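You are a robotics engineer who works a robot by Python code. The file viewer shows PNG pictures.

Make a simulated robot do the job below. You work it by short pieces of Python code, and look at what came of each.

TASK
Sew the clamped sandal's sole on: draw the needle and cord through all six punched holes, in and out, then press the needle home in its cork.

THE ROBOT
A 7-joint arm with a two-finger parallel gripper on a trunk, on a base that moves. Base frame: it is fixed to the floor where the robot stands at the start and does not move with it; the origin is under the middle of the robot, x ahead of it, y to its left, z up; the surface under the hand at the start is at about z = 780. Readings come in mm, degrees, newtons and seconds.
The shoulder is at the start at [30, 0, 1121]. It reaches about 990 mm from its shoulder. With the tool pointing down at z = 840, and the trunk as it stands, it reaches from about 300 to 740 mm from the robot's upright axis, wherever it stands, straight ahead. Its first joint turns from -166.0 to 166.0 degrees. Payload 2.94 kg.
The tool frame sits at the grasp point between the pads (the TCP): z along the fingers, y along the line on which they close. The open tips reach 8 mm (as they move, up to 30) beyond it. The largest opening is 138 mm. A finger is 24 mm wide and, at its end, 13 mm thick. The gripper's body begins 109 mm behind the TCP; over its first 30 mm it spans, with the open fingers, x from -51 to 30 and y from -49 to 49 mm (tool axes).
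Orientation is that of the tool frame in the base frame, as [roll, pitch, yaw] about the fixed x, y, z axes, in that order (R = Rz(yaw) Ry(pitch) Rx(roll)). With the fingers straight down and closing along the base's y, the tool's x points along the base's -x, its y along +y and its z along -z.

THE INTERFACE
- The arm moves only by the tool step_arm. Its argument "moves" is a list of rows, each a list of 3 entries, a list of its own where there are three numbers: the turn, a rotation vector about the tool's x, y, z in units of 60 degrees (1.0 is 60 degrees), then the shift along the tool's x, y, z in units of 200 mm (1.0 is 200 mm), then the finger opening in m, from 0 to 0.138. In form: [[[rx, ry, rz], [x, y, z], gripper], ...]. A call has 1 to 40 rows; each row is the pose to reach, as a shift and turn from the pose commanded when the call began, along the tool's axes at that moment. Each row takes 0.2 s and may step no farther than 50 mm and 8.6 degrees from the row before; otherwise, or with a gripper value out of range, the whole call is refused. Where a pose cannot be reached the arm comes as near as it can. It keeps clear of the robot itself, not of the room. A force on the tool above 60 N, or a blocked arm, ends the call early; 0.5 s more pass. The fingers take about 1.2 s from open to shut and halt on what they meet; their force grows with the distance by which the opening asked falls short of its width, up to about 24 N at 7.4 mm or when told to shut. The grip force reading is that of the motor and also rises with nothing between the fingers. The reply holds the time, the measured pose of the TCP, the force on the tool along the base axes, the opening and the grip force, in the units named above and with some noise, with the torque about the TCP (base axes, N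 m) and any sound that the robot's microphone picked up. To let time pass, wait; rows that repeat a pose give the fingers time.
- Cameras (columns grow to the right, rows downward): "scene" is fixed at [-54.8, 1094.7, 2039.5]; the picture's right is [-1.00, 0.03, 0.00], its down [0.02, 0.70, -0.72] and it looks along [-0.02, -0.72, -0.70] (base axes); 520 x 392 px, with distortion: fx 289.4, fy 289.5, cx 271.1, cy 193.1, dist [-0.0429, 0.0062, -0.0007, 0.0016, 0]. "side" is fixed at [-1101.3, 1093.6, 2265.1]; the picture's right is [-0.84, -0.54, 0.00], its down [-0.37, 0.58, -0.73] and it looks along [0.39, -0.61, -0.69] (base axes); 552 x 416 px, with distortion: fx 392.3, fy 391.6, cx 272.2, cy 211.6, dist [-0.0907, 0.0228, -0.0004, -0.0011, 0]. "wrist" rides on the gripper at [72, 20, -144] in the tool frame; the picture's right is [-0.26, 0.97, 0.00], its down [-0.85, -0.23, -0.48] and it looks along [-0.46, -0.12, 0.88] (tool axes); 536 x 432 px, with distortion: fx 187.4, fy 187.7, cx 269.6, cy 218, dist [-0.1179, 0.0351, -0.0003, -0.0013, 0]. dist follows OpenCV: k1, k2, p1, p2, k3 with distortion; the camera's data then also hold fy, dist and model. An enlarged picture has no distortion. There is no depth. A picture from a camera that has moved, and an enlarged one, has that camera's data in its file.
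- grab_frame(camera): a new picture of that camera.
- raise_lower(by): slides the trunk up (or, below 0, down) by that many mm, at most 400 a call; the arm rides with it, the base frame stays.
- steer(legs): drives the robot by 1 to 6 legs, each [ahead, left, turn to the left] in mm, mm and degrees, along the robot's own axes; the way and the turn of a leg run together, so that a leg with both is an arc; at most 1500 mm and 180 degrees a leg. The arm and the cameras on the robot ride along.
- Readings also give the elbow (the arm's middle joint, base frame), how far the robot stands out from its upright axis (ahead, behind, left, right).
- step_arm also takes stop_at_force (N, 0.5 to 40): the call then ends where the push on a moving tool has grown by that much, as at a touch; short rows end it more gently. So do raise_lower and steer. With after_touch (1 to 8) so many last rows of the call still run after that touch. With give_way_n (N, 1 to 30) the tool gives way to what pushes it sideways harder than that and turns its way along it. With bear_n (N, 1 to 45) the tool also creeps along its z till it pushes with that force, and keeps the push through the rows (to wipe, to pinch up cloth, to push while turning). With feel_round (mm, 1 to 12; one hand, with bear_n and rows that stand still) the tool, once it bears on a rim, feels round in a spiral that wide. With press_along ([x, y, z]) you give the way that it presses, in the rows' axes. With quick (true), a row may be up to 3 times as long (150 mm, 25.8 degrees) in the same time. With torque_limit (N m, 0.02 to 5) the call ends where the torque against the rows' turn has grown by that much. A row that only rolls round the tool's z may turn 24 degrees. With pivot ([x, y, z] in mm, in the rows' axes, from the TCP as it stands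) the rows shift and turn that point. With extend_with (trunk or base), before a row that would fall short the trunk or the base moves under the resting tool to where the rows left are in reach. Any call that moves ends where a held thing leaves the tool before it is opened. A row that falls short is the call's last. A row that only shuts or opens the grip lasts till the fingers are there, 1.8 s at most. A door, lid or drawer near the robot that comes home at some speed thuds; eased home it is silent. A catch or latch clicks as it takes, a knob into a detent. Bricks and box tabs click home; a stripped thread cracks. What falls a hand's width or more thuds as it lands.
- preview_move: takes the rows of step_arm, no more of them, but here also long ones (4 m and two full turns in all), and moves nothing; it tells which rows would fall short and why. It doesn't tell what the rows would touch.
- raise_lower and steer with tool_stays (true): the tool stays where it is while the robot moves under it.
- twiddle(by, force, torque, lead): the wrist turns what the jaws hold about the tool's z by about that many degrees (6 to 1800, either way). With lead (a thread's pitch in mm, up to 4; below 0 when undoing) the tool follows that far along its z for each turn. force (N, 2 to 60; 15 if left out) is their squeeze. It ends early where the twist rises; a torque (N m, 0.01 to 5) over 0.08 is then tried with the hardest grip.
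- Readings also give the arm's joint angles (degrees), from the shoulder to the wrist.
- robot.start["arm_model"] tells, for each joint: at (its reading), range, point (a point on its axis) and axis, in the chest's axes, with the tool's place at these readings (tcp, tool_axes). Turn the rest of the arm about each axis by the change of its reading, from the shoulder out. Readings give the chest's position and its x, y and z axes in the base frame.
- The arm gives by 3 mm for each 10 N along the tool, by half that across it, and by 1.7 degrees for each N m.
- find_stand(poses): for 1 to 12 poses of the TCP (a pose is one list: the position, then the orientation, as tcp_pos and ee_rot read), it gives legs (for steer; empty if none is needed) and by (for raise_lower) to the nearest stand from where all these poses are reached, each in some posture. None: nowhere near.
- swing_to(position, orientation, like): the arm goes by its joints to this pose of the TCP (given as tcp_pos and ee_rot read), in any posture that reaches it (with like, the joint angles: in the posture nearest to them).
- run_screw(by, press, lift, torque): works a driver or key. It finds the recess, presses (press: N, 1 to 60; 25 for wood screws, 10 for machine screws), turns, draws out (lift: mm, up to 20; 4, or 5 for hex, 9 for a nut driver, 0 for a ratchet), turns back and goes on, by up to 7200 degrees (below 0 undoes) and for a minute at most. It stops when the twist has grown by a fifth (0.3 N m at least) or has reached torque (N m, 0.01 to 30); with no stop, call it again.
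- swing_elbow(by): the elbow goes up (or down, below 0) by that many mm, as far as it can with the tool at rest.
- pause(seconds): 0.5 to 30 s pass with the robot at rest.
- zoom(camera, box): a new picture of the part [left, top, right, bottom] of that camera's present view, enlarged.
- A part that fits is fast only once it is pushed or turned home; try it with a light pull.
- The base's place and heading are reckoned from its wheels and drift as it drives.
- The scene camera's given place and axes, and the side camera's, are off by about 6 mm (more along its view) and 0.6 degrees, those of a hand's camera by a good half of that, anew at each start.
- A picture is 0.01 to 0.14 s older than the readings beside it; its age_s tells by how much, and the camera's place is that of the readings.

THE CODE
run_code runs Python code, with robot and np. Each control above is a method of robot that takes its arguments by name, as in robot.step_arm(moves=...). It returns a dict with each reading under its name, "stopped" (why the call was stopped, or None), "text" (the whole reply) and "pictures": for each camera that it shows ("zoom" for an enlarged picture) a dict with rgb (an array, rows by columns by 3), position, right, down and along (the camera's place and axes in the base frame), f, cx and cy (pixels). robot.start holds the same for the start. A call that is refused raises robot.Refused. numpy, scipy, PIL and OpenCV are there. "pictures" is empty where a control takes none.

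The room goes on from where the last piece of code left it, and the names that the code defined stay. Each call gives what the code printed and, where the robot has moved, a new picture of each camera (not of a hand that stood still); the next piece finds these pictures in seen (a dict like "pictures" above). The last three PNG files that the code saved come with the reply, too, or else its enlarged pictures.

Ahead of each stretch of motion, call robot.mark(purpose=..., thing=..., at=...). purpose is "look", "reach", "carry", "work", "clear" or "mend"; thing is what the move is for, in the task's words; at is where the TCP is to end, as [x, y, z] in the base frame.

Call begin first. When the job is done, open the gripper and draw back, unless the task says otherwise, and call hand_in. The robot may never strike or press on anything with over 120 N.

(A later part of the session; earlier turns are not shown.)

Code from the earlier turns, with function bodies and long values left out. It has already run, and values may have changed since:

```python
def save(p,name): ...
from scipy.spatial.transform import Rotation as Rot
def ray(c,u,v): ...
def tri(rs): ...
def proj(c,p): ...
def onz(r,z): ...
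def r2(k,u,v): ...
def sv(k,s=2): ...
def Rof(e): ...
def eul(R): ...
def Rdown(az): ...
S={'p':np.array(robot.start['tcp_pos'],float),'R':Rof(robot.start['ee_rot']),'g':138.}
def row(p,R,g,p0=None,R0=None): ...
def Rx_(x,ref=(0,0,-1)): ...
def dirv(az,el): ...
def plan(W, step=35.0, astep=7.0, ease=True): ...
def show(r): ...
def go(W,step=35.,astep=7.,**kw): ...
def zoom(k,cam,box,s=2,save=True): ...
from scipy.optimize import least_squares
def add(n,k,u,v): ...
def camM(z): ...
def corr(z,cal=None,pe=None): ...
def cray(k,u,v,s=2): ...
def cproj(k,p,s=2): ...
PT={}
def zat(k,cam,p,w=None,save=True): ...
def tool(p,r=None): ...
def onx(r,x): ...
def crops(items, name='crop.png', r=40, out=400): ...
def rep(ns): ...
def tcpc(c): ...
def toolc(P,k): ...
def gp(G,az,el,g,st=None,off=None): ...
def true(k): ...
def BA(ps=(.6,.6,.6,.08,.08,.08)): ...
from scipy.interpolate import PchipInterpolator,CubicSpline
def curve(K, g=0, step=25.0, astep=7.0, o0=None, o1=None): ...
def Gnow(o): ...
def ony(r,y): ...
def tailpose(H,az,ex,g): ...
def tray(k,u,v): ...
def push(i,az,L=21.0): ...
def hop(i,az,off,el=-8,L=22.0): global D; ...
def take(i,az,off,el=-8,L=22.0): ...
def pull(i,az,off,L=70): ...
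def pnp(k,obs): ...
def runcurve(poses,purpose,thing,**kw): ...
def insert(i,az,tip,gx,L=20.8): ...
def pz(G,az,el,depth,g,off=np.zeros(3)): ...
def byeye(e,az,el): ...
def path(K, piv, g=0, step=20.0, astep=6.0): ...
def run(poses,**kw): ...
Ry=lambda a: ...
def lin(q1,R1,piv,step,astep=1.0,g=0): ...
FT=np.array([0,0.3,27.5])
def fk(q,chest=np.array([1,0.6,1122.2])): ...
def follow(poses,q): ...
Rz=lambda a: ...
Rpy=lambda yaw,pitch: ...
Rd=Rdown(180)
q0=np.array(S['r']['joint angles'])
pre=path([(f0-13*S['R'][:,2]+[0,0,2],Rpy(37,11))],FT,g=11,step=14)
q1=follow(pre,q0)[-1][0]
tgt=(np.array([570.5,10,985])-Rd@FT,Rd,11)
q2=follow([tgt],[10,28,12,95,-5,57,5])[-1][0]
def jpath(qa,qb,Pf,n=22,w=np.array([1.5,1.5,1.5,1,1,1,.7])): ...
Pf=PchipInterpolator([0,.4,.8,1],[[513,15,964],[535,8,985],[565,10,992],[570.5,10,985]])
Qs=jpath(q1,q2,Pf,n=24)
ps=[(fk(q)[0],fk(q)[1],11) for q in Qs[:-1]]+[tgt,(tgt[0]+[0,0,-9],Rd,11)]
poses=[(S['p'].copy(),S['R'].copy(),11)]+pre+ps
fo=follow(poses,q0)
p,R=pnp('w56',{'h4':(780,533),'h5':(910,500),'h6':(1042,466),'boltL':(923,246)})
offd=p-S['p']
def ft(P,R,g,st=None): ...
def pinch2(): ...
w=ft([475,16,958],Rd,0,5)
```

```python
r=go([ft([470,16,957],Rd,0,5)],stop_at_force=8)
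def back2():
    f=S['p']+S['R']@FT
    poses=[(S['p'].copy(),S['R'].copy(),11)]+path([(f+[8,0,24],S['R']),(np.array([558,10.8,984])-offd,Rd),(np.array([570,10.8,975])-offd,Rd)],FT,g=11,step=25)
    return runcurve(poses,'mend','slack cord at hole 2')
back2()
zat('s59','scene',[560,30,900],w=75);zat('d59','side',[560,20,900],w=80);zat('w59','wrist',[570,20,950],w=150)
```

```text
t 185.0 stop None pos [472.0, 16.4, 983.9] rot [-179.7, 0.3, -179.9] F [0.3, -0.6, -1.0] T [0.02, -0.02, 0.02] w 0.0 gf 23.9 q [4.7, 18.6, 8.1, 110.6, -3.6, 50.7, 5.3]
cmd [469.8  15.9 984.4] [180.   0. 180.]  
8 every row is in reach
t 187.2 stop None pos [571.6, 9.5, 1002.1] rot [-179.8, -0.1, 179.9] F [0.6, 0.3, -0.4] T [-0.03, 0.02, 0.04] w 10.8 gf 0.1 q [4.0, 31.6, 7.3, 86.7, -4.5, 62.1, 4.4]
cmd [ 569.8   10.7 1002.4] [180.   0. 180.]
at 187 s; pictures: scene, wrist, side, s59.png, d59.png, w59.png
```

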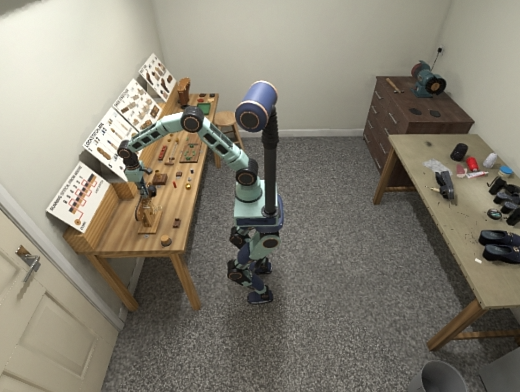

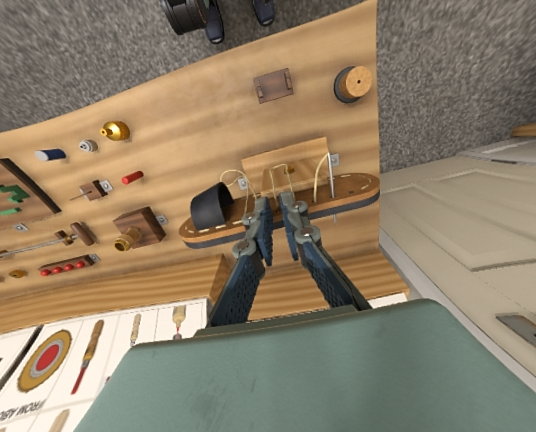

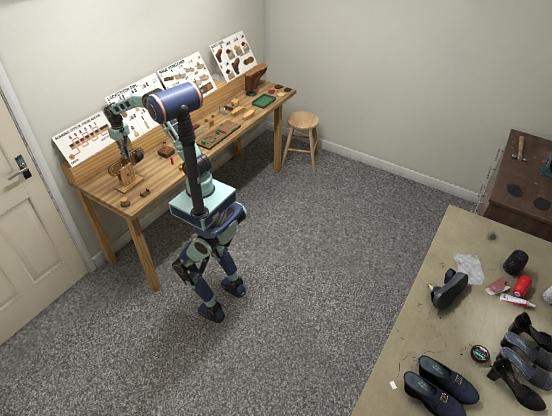

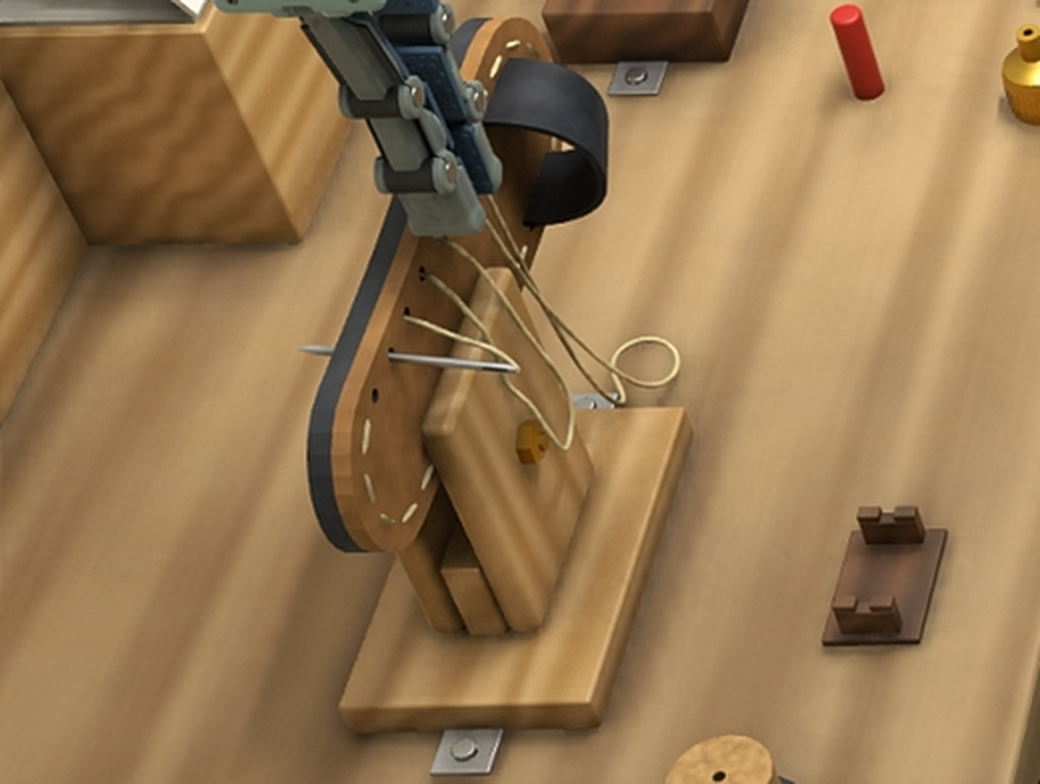

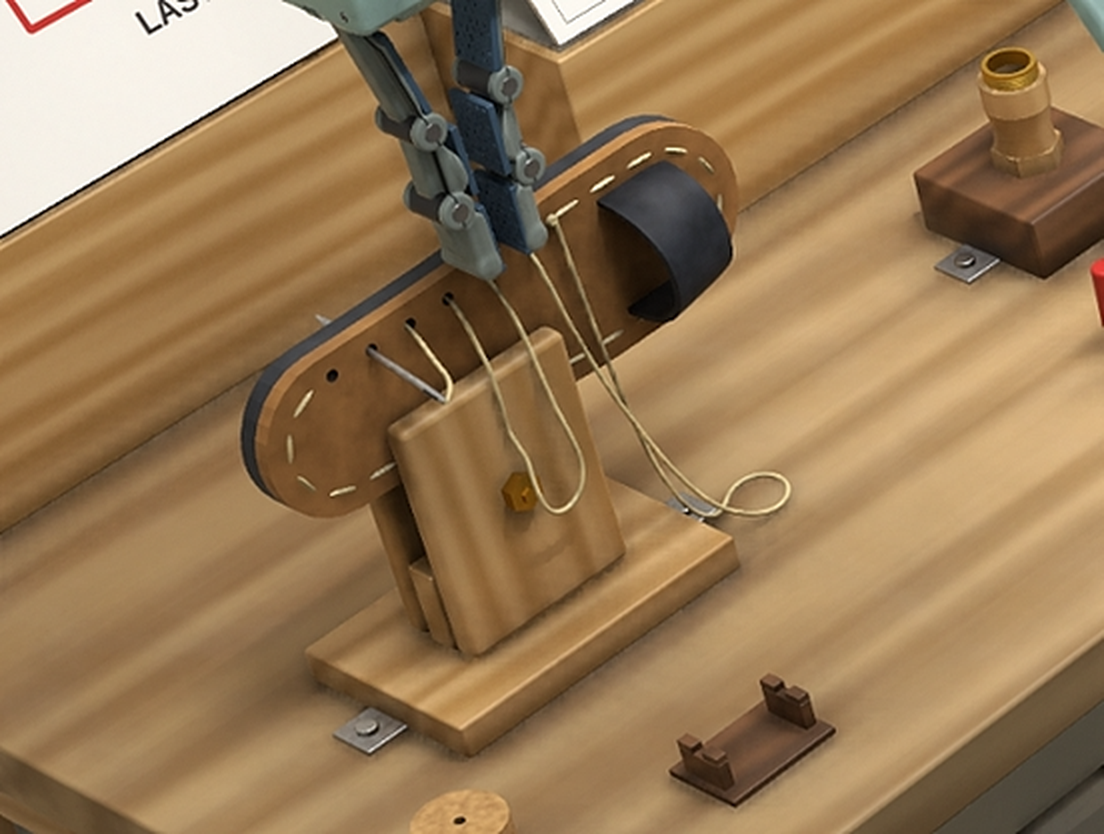

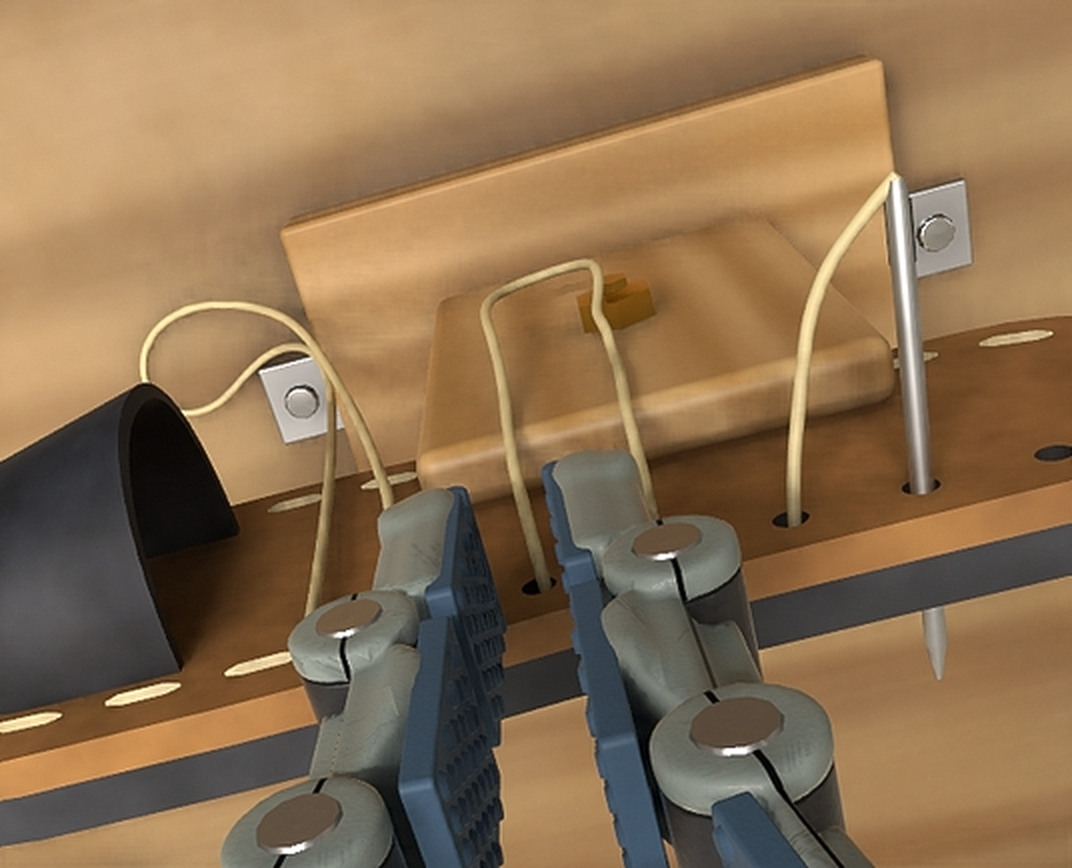

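```python
import inspect
zat('s_a','scene',(520,-20,880),w=150)
zat('d_a','side',(500,-40,860),w=110)
zoom('w_a','wrist',[0,0,536,432])
```

```text
at 187 s; pictures: s_a.png, d_a.png, w_a.png
```

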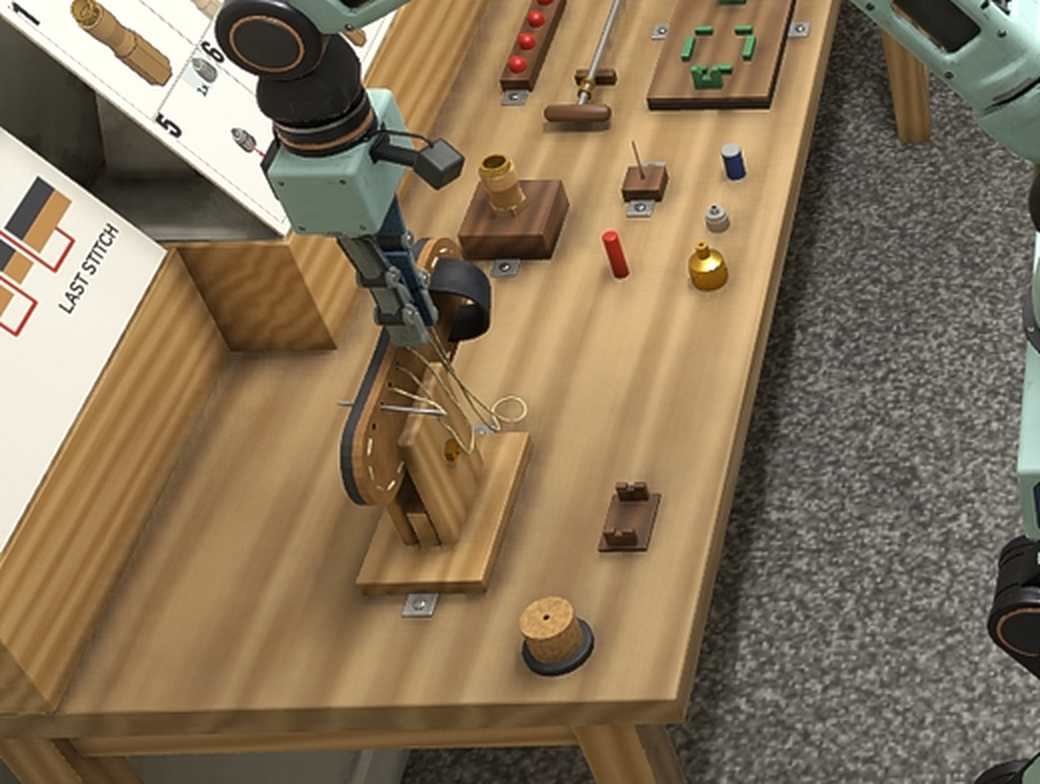

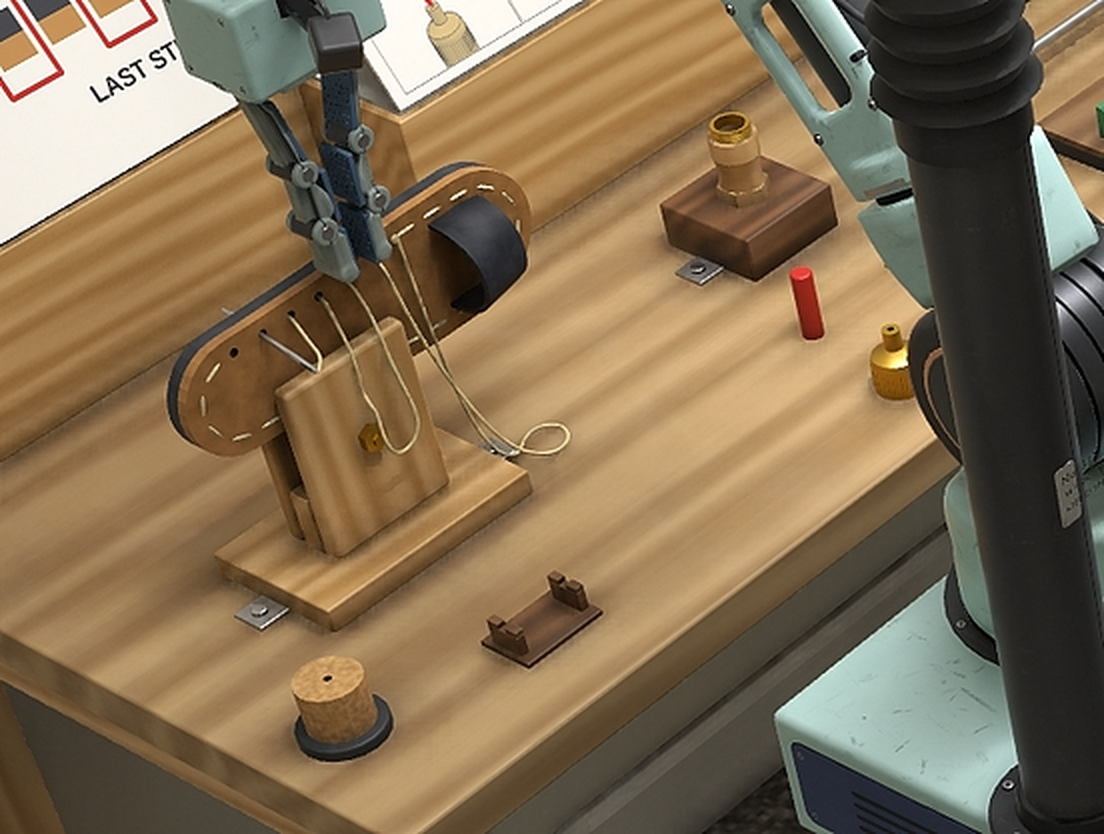

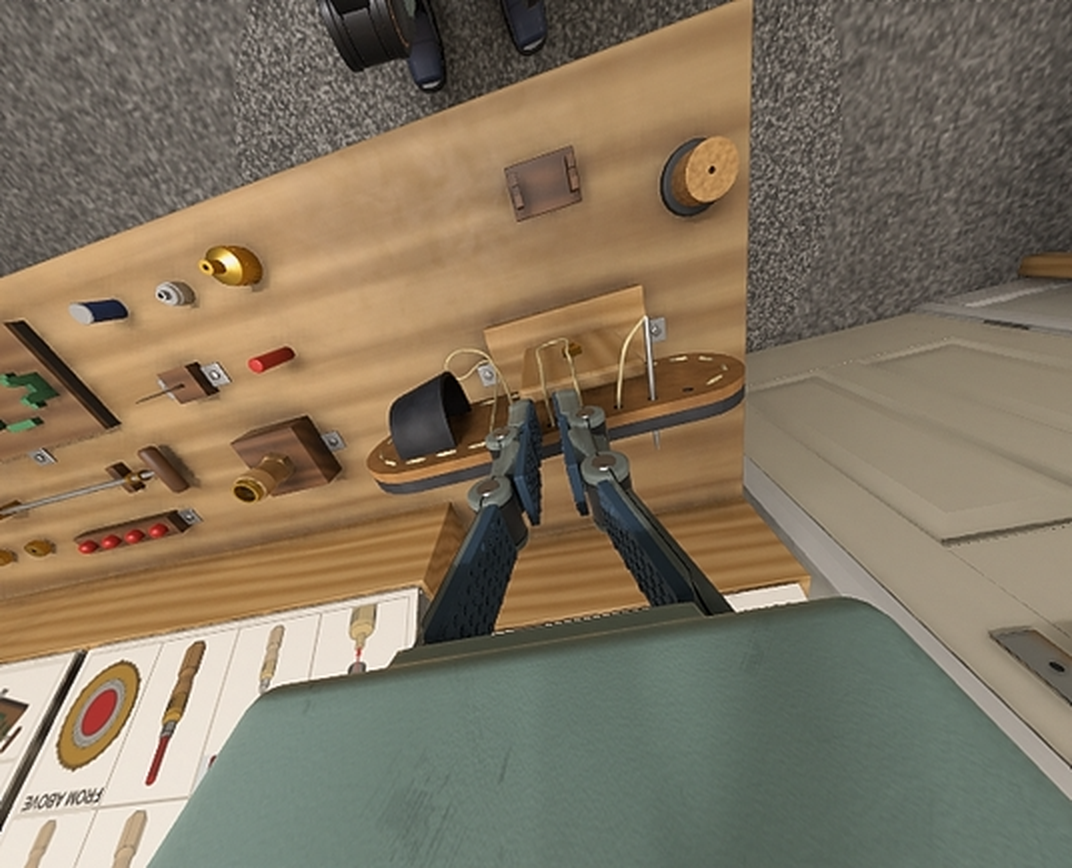

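```python
r=pinch2()
zoom('w_b','wrist',[200,150,360,279])
print(r['grip_width'])
w=ft([384,-42,958],Rdown(195),0,5.2)
print(np.linalg.norm(np.array([384,-42,958])-PT['h3']))
robot.mark(purpose='mend',thing='slack cord through holes 1 and 2',at=w[0].tolist())
r=go([w],stop_at_force=8)
zat('d_b','side',(500,-20,880),w=100)
zat('s_b','scene',(500,-20,900),w=120)
```

```text
t 188.9 stop None pos [572.0, 10.6, 977.0] rot [-179.8, -0.1, 179.9] F [-0.3, -0.1, 0.3] T [0.02, -0.02, 0.0] w 10.2 gf 0.1 q [3.8, 33.5, 7.1, 88.1, -4.8, 58.8, 4.6]
cmd [571.1  10.7 976.4] [180.   0. 180.]  
t 189.4 stop None pos [572.1, 10.6, 977.0] rot [-179.8, -0.1, 179.9] F [0.4, 0.4, 0.2] T [-0.02, 0.03, 0.0] w 0.5 gf 23.7 q [3.8, 33.5, 7.1, 88.1, -4.8, 58.7, 4.6]
cmd [571.1  10.7 976.4] [180.   0. 180.]  [0.17, -0.27, 0.13]
0.5
213.89900576120124
t 197.6 stop None pos [383.3, -43.4, 985.5] rot [180.0, -0.2, -165.5] F [-0.2, -0.3, 0.0] T [0.02, -0.04, 0.04] w 0.6 gf 24.1 q [14.6, 7.1, 8.3, 126.3, -1.5, 46.7, -20.0]
cmd [383.9 -42.  985.4] [-180.    0. -165.]
at 198 s; pictures: scene, wrist, side, w_b.png, d_b.png, s_b.png
```

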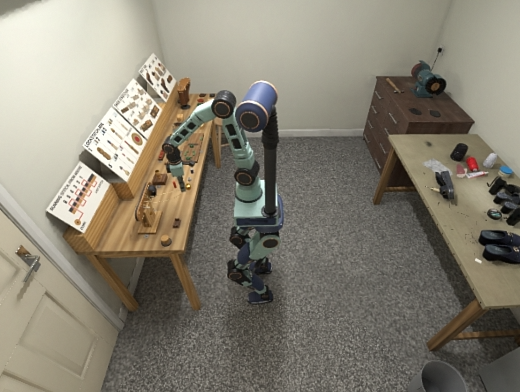

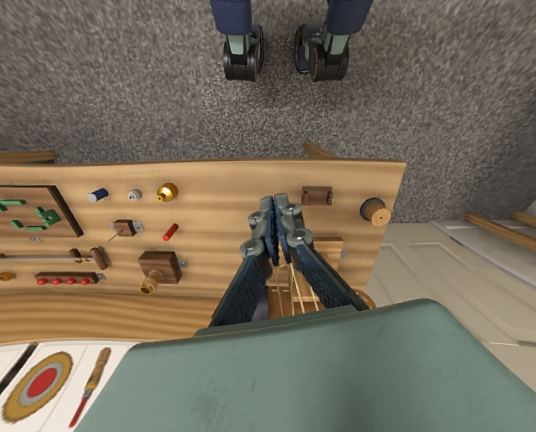

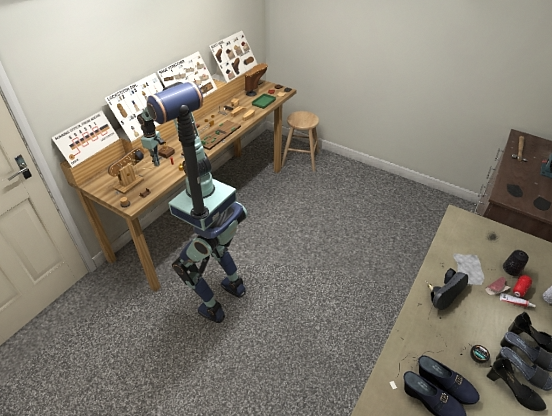

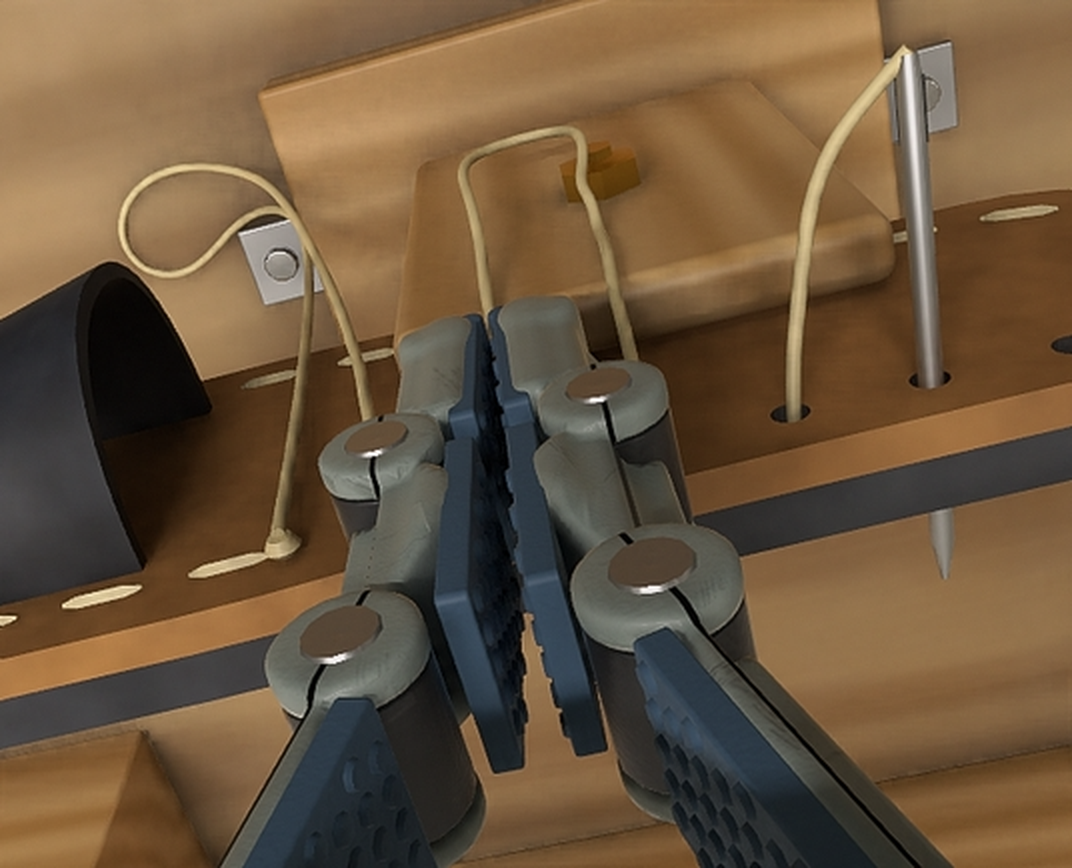

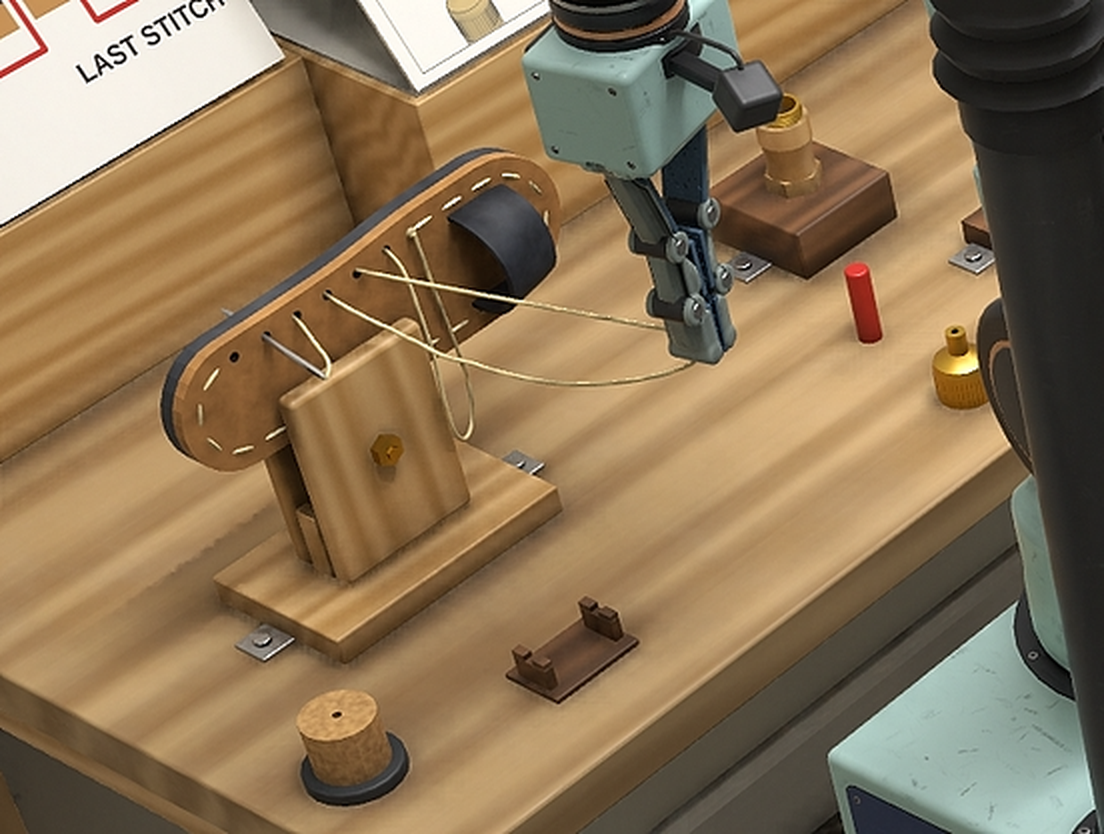

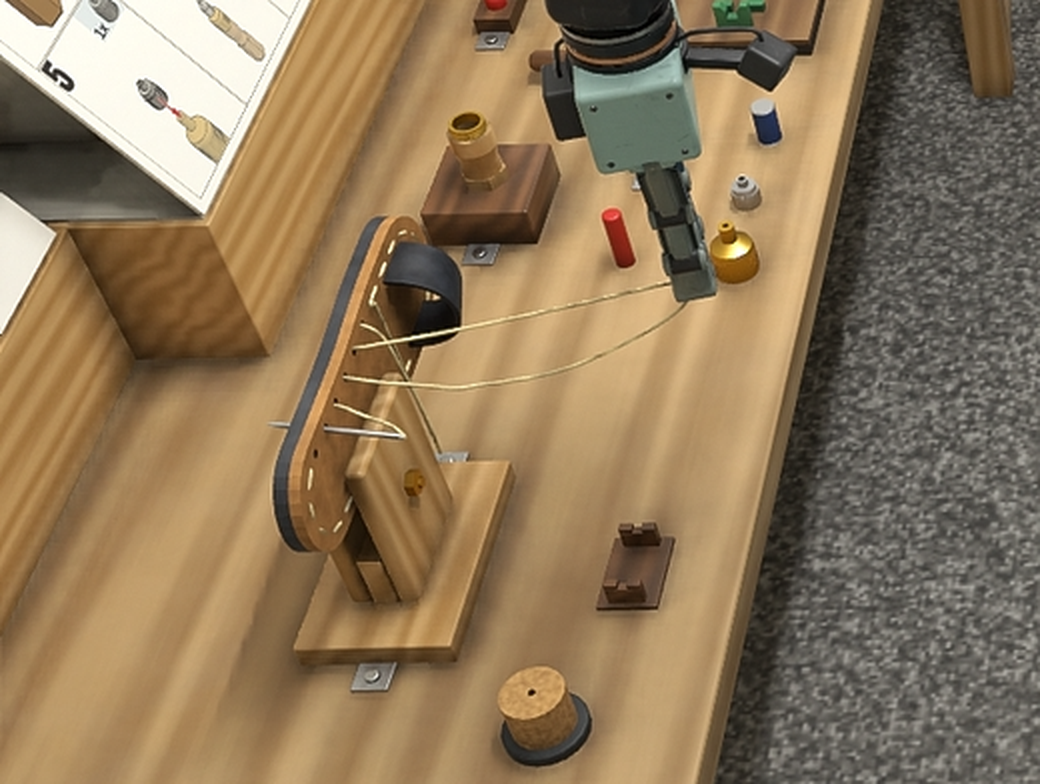

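```python
r=back2()
zoom('w_c','wrist',[200,120,360,249])
zat('d_c','side',(520,-10,880),w=92)
zat('s_c','scene',(520,-10,880),w=100)
```

```text
12 every row is in reach
t 204.8 stop None pos [569.2, 11.7, 1003.5] rot [-180.0, 0.0, -179.9] F [0.0, -0.5, -0.3] T [0.0, -0.05, 0.0] w 10.9 gf 0.1 q [4.3, 31.3, 7.6, 87.1, -4.5, 61.8, 4.3]
cmd [ 569.8   10.7 1002.4] [180.   0. 180.]
at 205 s; pictures: scene, wrist, side, w_c.png, d_c.png, s_c.png
```

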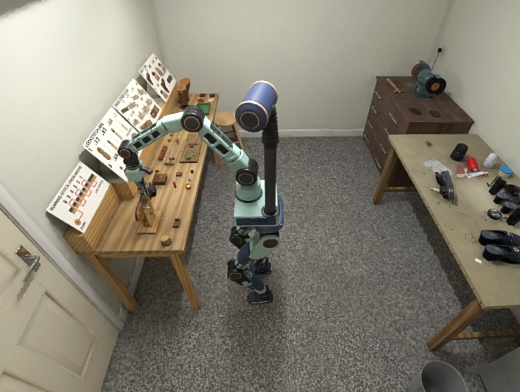

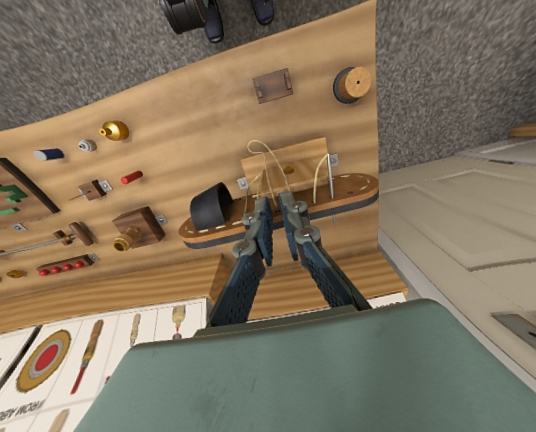

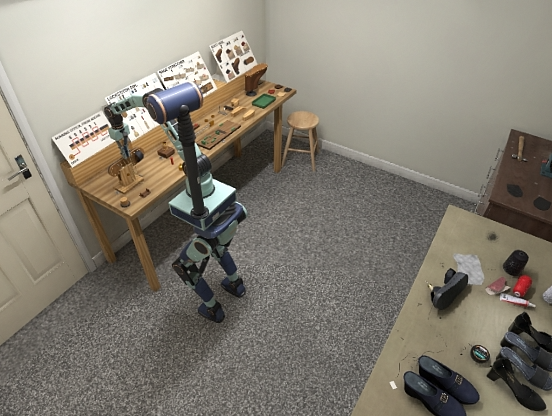

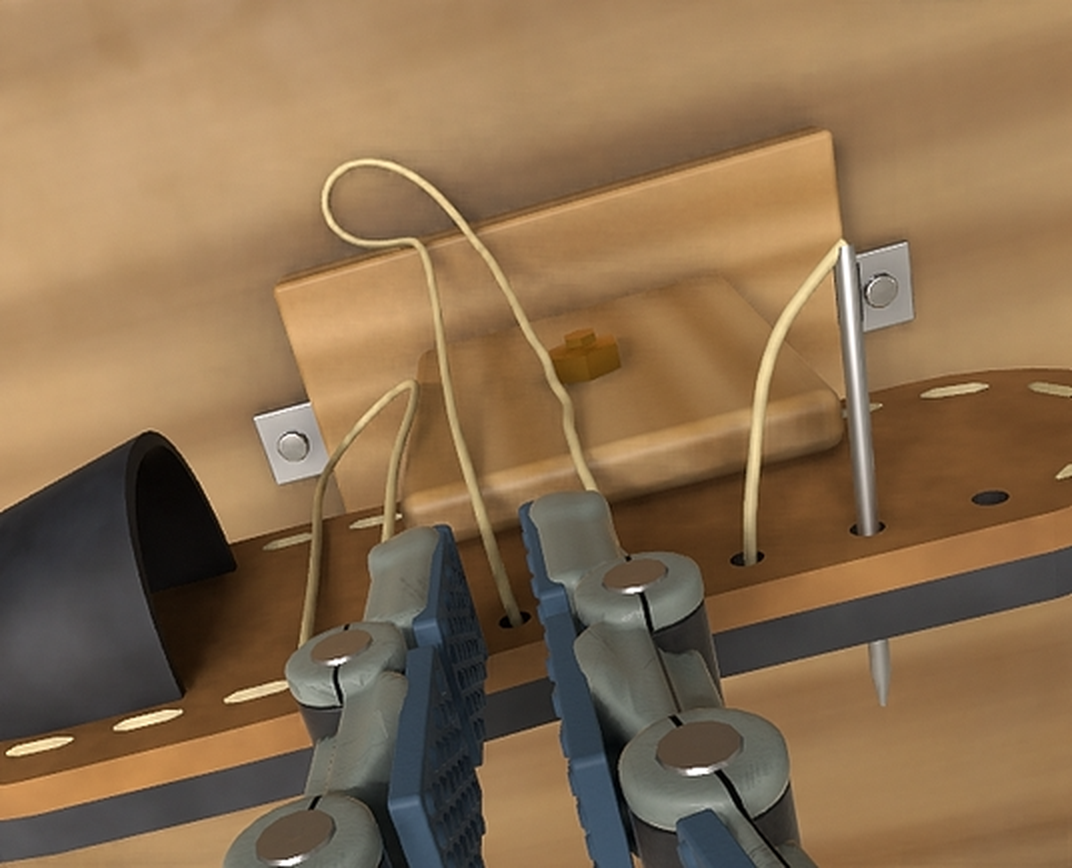

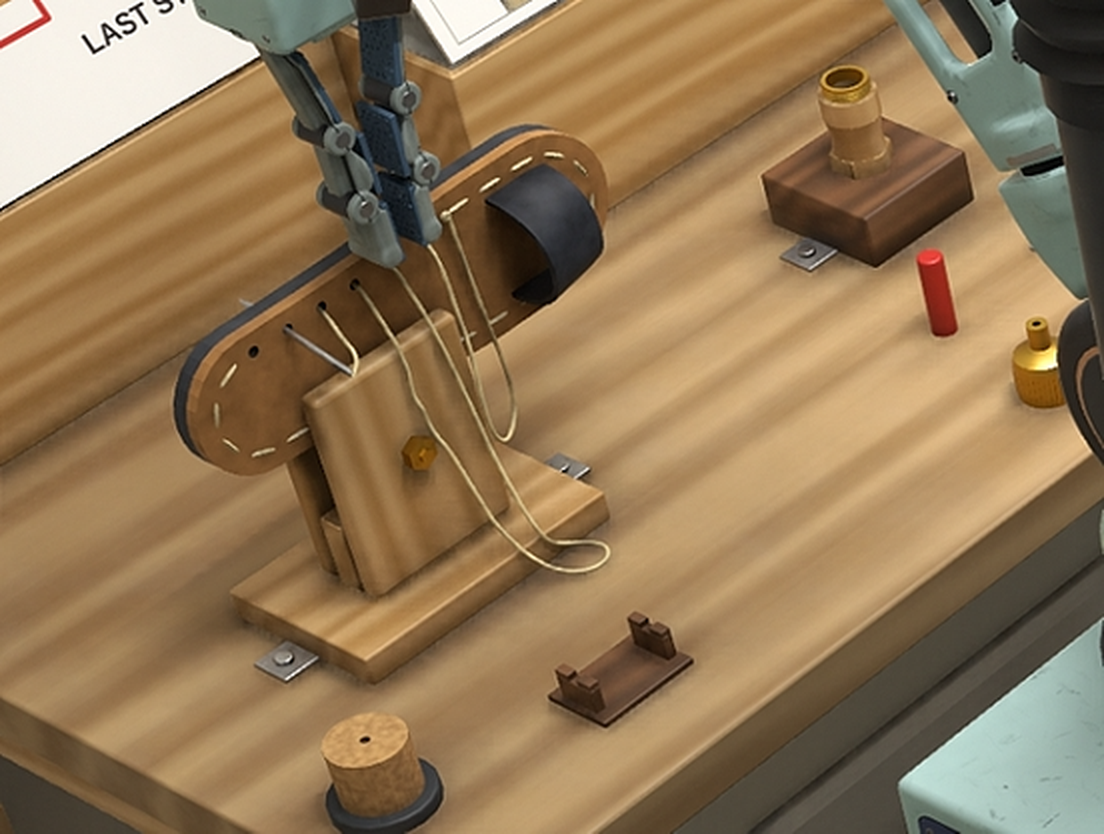

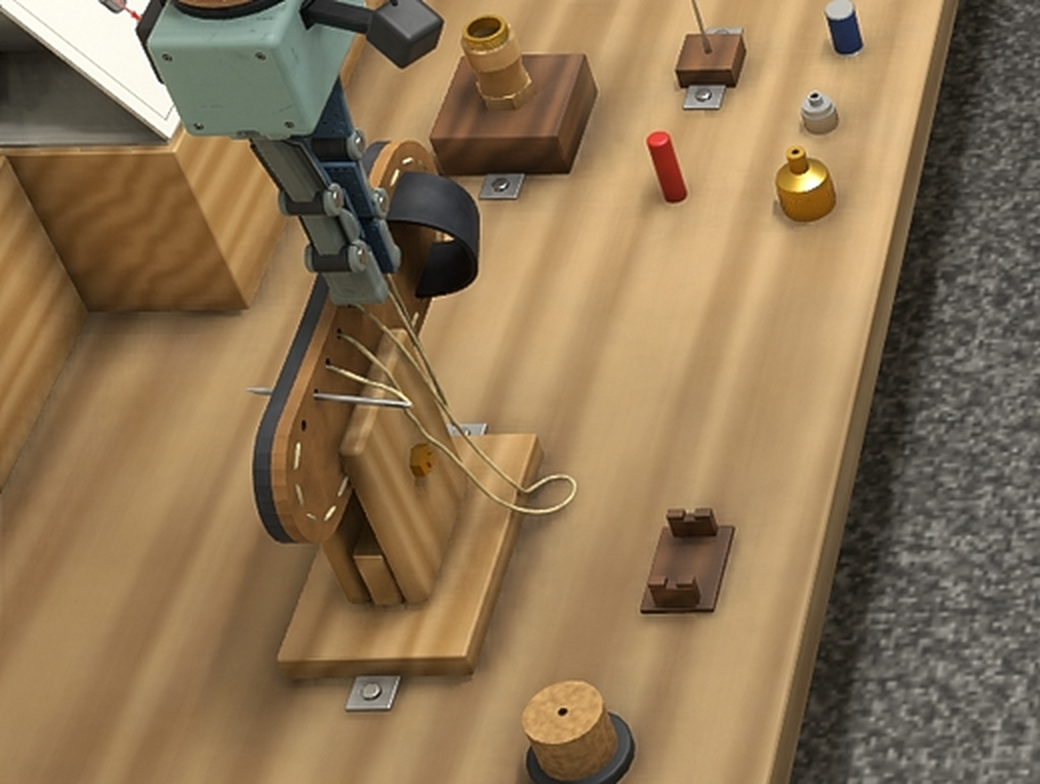

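```python
b=tri([('d_c',505,441),('w_c',408,382)]) if 'obs' in inspect.signature(tri).parameters else None
print(b)
r=pinch2()
w=ft([385,-62,960],Rdown(200),0,5.1)
robot.mark(purpose='mend',thing='slack cord through holes 1 and 2',at=w[0].tolist())
r=go([w],stop_at_force=8)
zat('d_b','side',(500,-20,880),w=100)
zat('s_b','scene',(500,-20,900),w=120)
```

```text
None
t 206.4 stop None pos [571.8, 9.7, 977.0] rot [-180.0, 0.0, -179.9] F [0.5, 0.7, -0.1] T [0.03, -0.01, -0.01] w 10.9 gf 0.1 q [4.1, 33.3, 7.4, 88.3, -4.7, 58.7, 4.4]
cmd [571.1  10.7 976.4] [180.   0. 180.]  
t 207.0 stop None pos [571.9, 9.7, 976.8] rot [-180.0, 0.0, -179.9] F [-0.7, -0.1, -1.0] T [-0.02, 0.02, -0.02] w 0.4 gf 23.9 q [4.1, 33.3, 7.4, 88.3, -4.7, 58.6, 4.4]
cmd [571.1  10.7 976.4] [180.   0. 180.]  [0.26, 0.17, -0.37]
t 215.5 stop None pos [384.7, -62.9, 986.9] rot [-179.8, 0.1, -160.0] F [-0.2, 0.1, 0.0] T [0.0, -0.02, 0.04] w 0.4 gf 24.0 q [18.0, 7.4, 8.6, 125.5, -1.6, 47.1, -28.3]
cmd [384.9 -62.  987.4] [-180.    0. -160.]
at 216 s; pictures: scene, wrist, side, d_b.png, s_b.png
```

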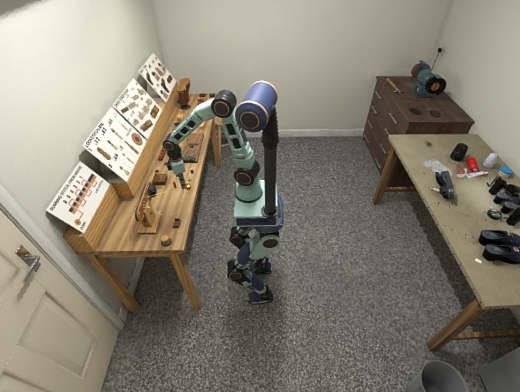

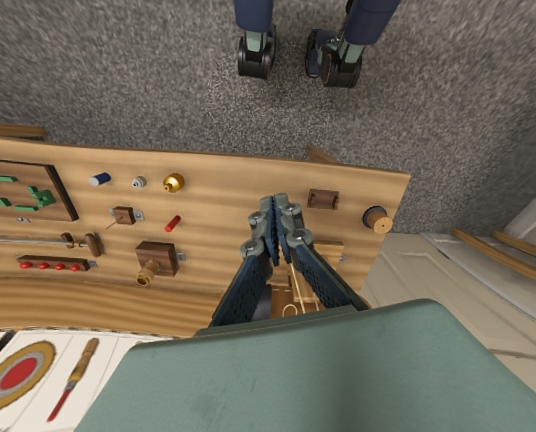

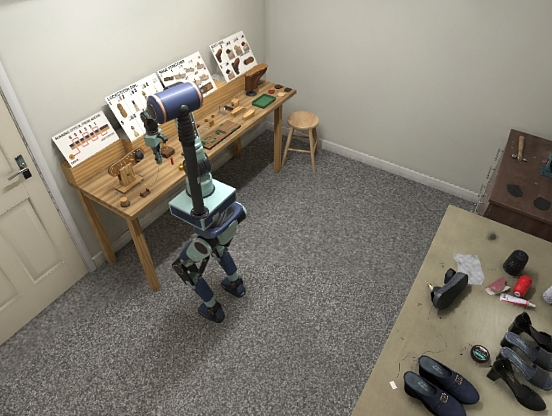

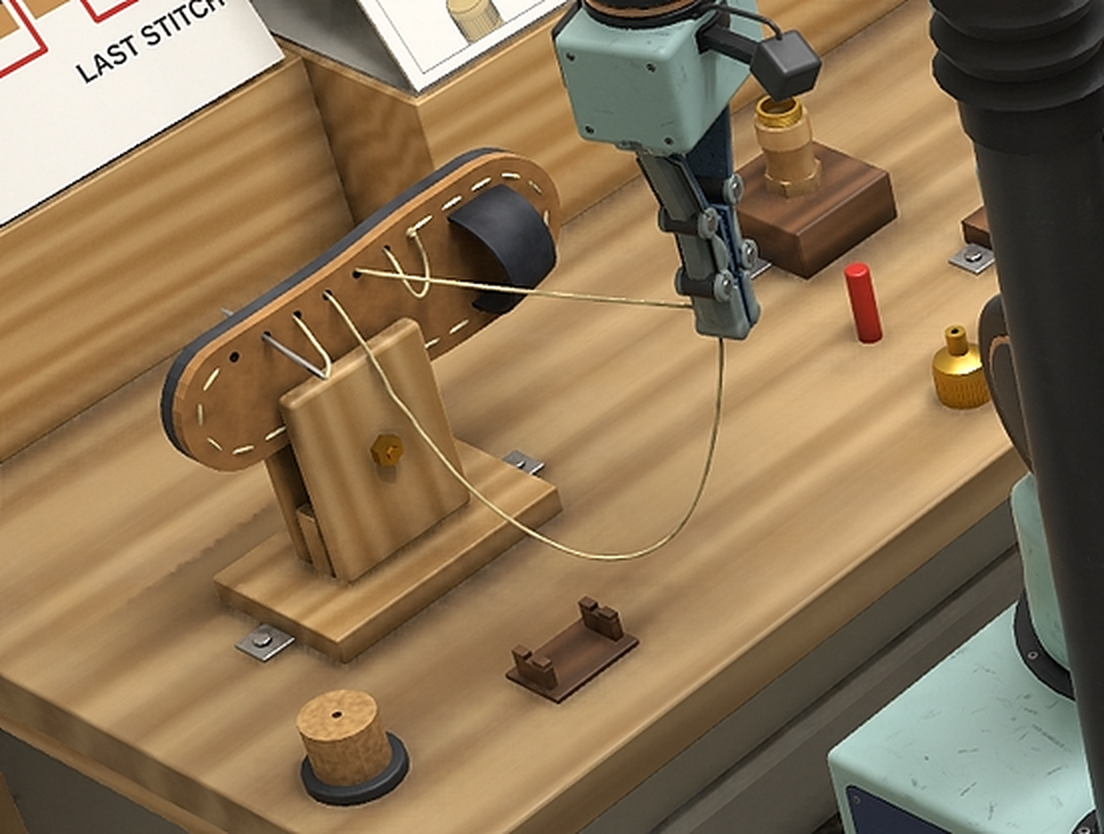

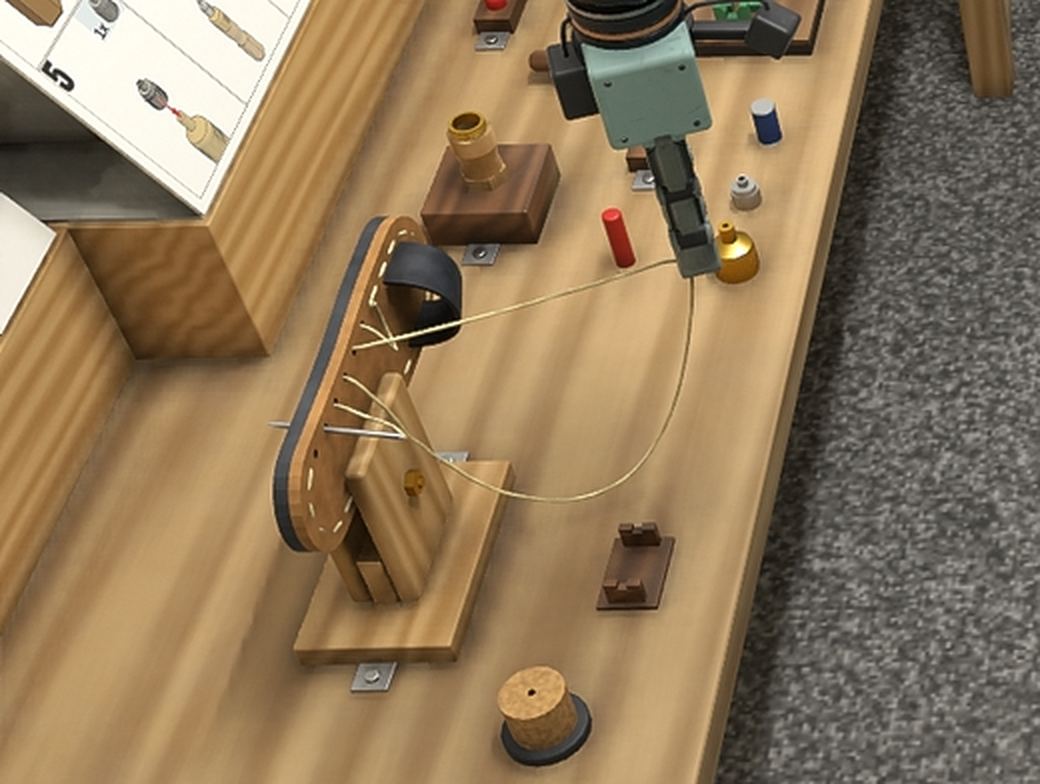

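```python
poses=plan([ft([312,-113,961],Rdown(204),0,3.2)],35,7)
r=runcurve(poses,'mend','slack cord through holes 1 and 2',stop_at_force=5)
print(r['text'])
zat('d_b','side',(520,-20,900),w=92)
zat('s_b','scene',(540,-20,930),w=87)
```

```text
28 every row is in reach
t 221.5 stop stopped in row 24: the force on the tool changed by as much as was asked; the commanded pose now lies on the row's line, as far along as the tool got pos [330.2, -103.6, 989.1] rot [-179.9, 0.3, -157.0] F [3.5, 2.2, -0.5] T [0.0, -0.04, 0.05] w 0.4 gf 23.7 q [23.5, 0.8, 4.3, 133.1, 0.2, 45.8, -42.3]
cmd [ 328.6 -101.4  988.2] [-180.     0.  -156.9]  
t: 221.5
tcp_pos: [330.2, -103.6, 989.1]
ee_rot: [-179.9, 0.3, -157.0]
ft_force: [3.5, 2.2, -0.5]
torque: [0.0, -0.04, 0.05]
grip_width: 0.4
grip_force: 23.7
joint angles: [23.5, 0.8, 4.3, 133.1, 0.2, 45.8, -42.3]
elbow: [67.0, -10.4, 1479.5]
joints allow a turn about the tool's z of: [210.0, -130.0]
trunk travel left (down, up): [-339.0, 114.0]
robot x, y, heading: [0.3, -2.4, 0.1]
stands out: [382.0, 283.0, 283.0, 283.0]
chest position: [0.4, 0.8, 1118.9]
chest axes: [[1.0, 0.0, -0.0004], [0.0, 1.0, -0.0002], [0.0004, 0.0002, 1.0]]
stopped in row 24: the force on the tool changed by as much as was asked; the commanded pose now lies on the row's line, as far along as the tool got
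at 222 s; pictures: scene, wrist, side, d_b.png, s_b.png
```

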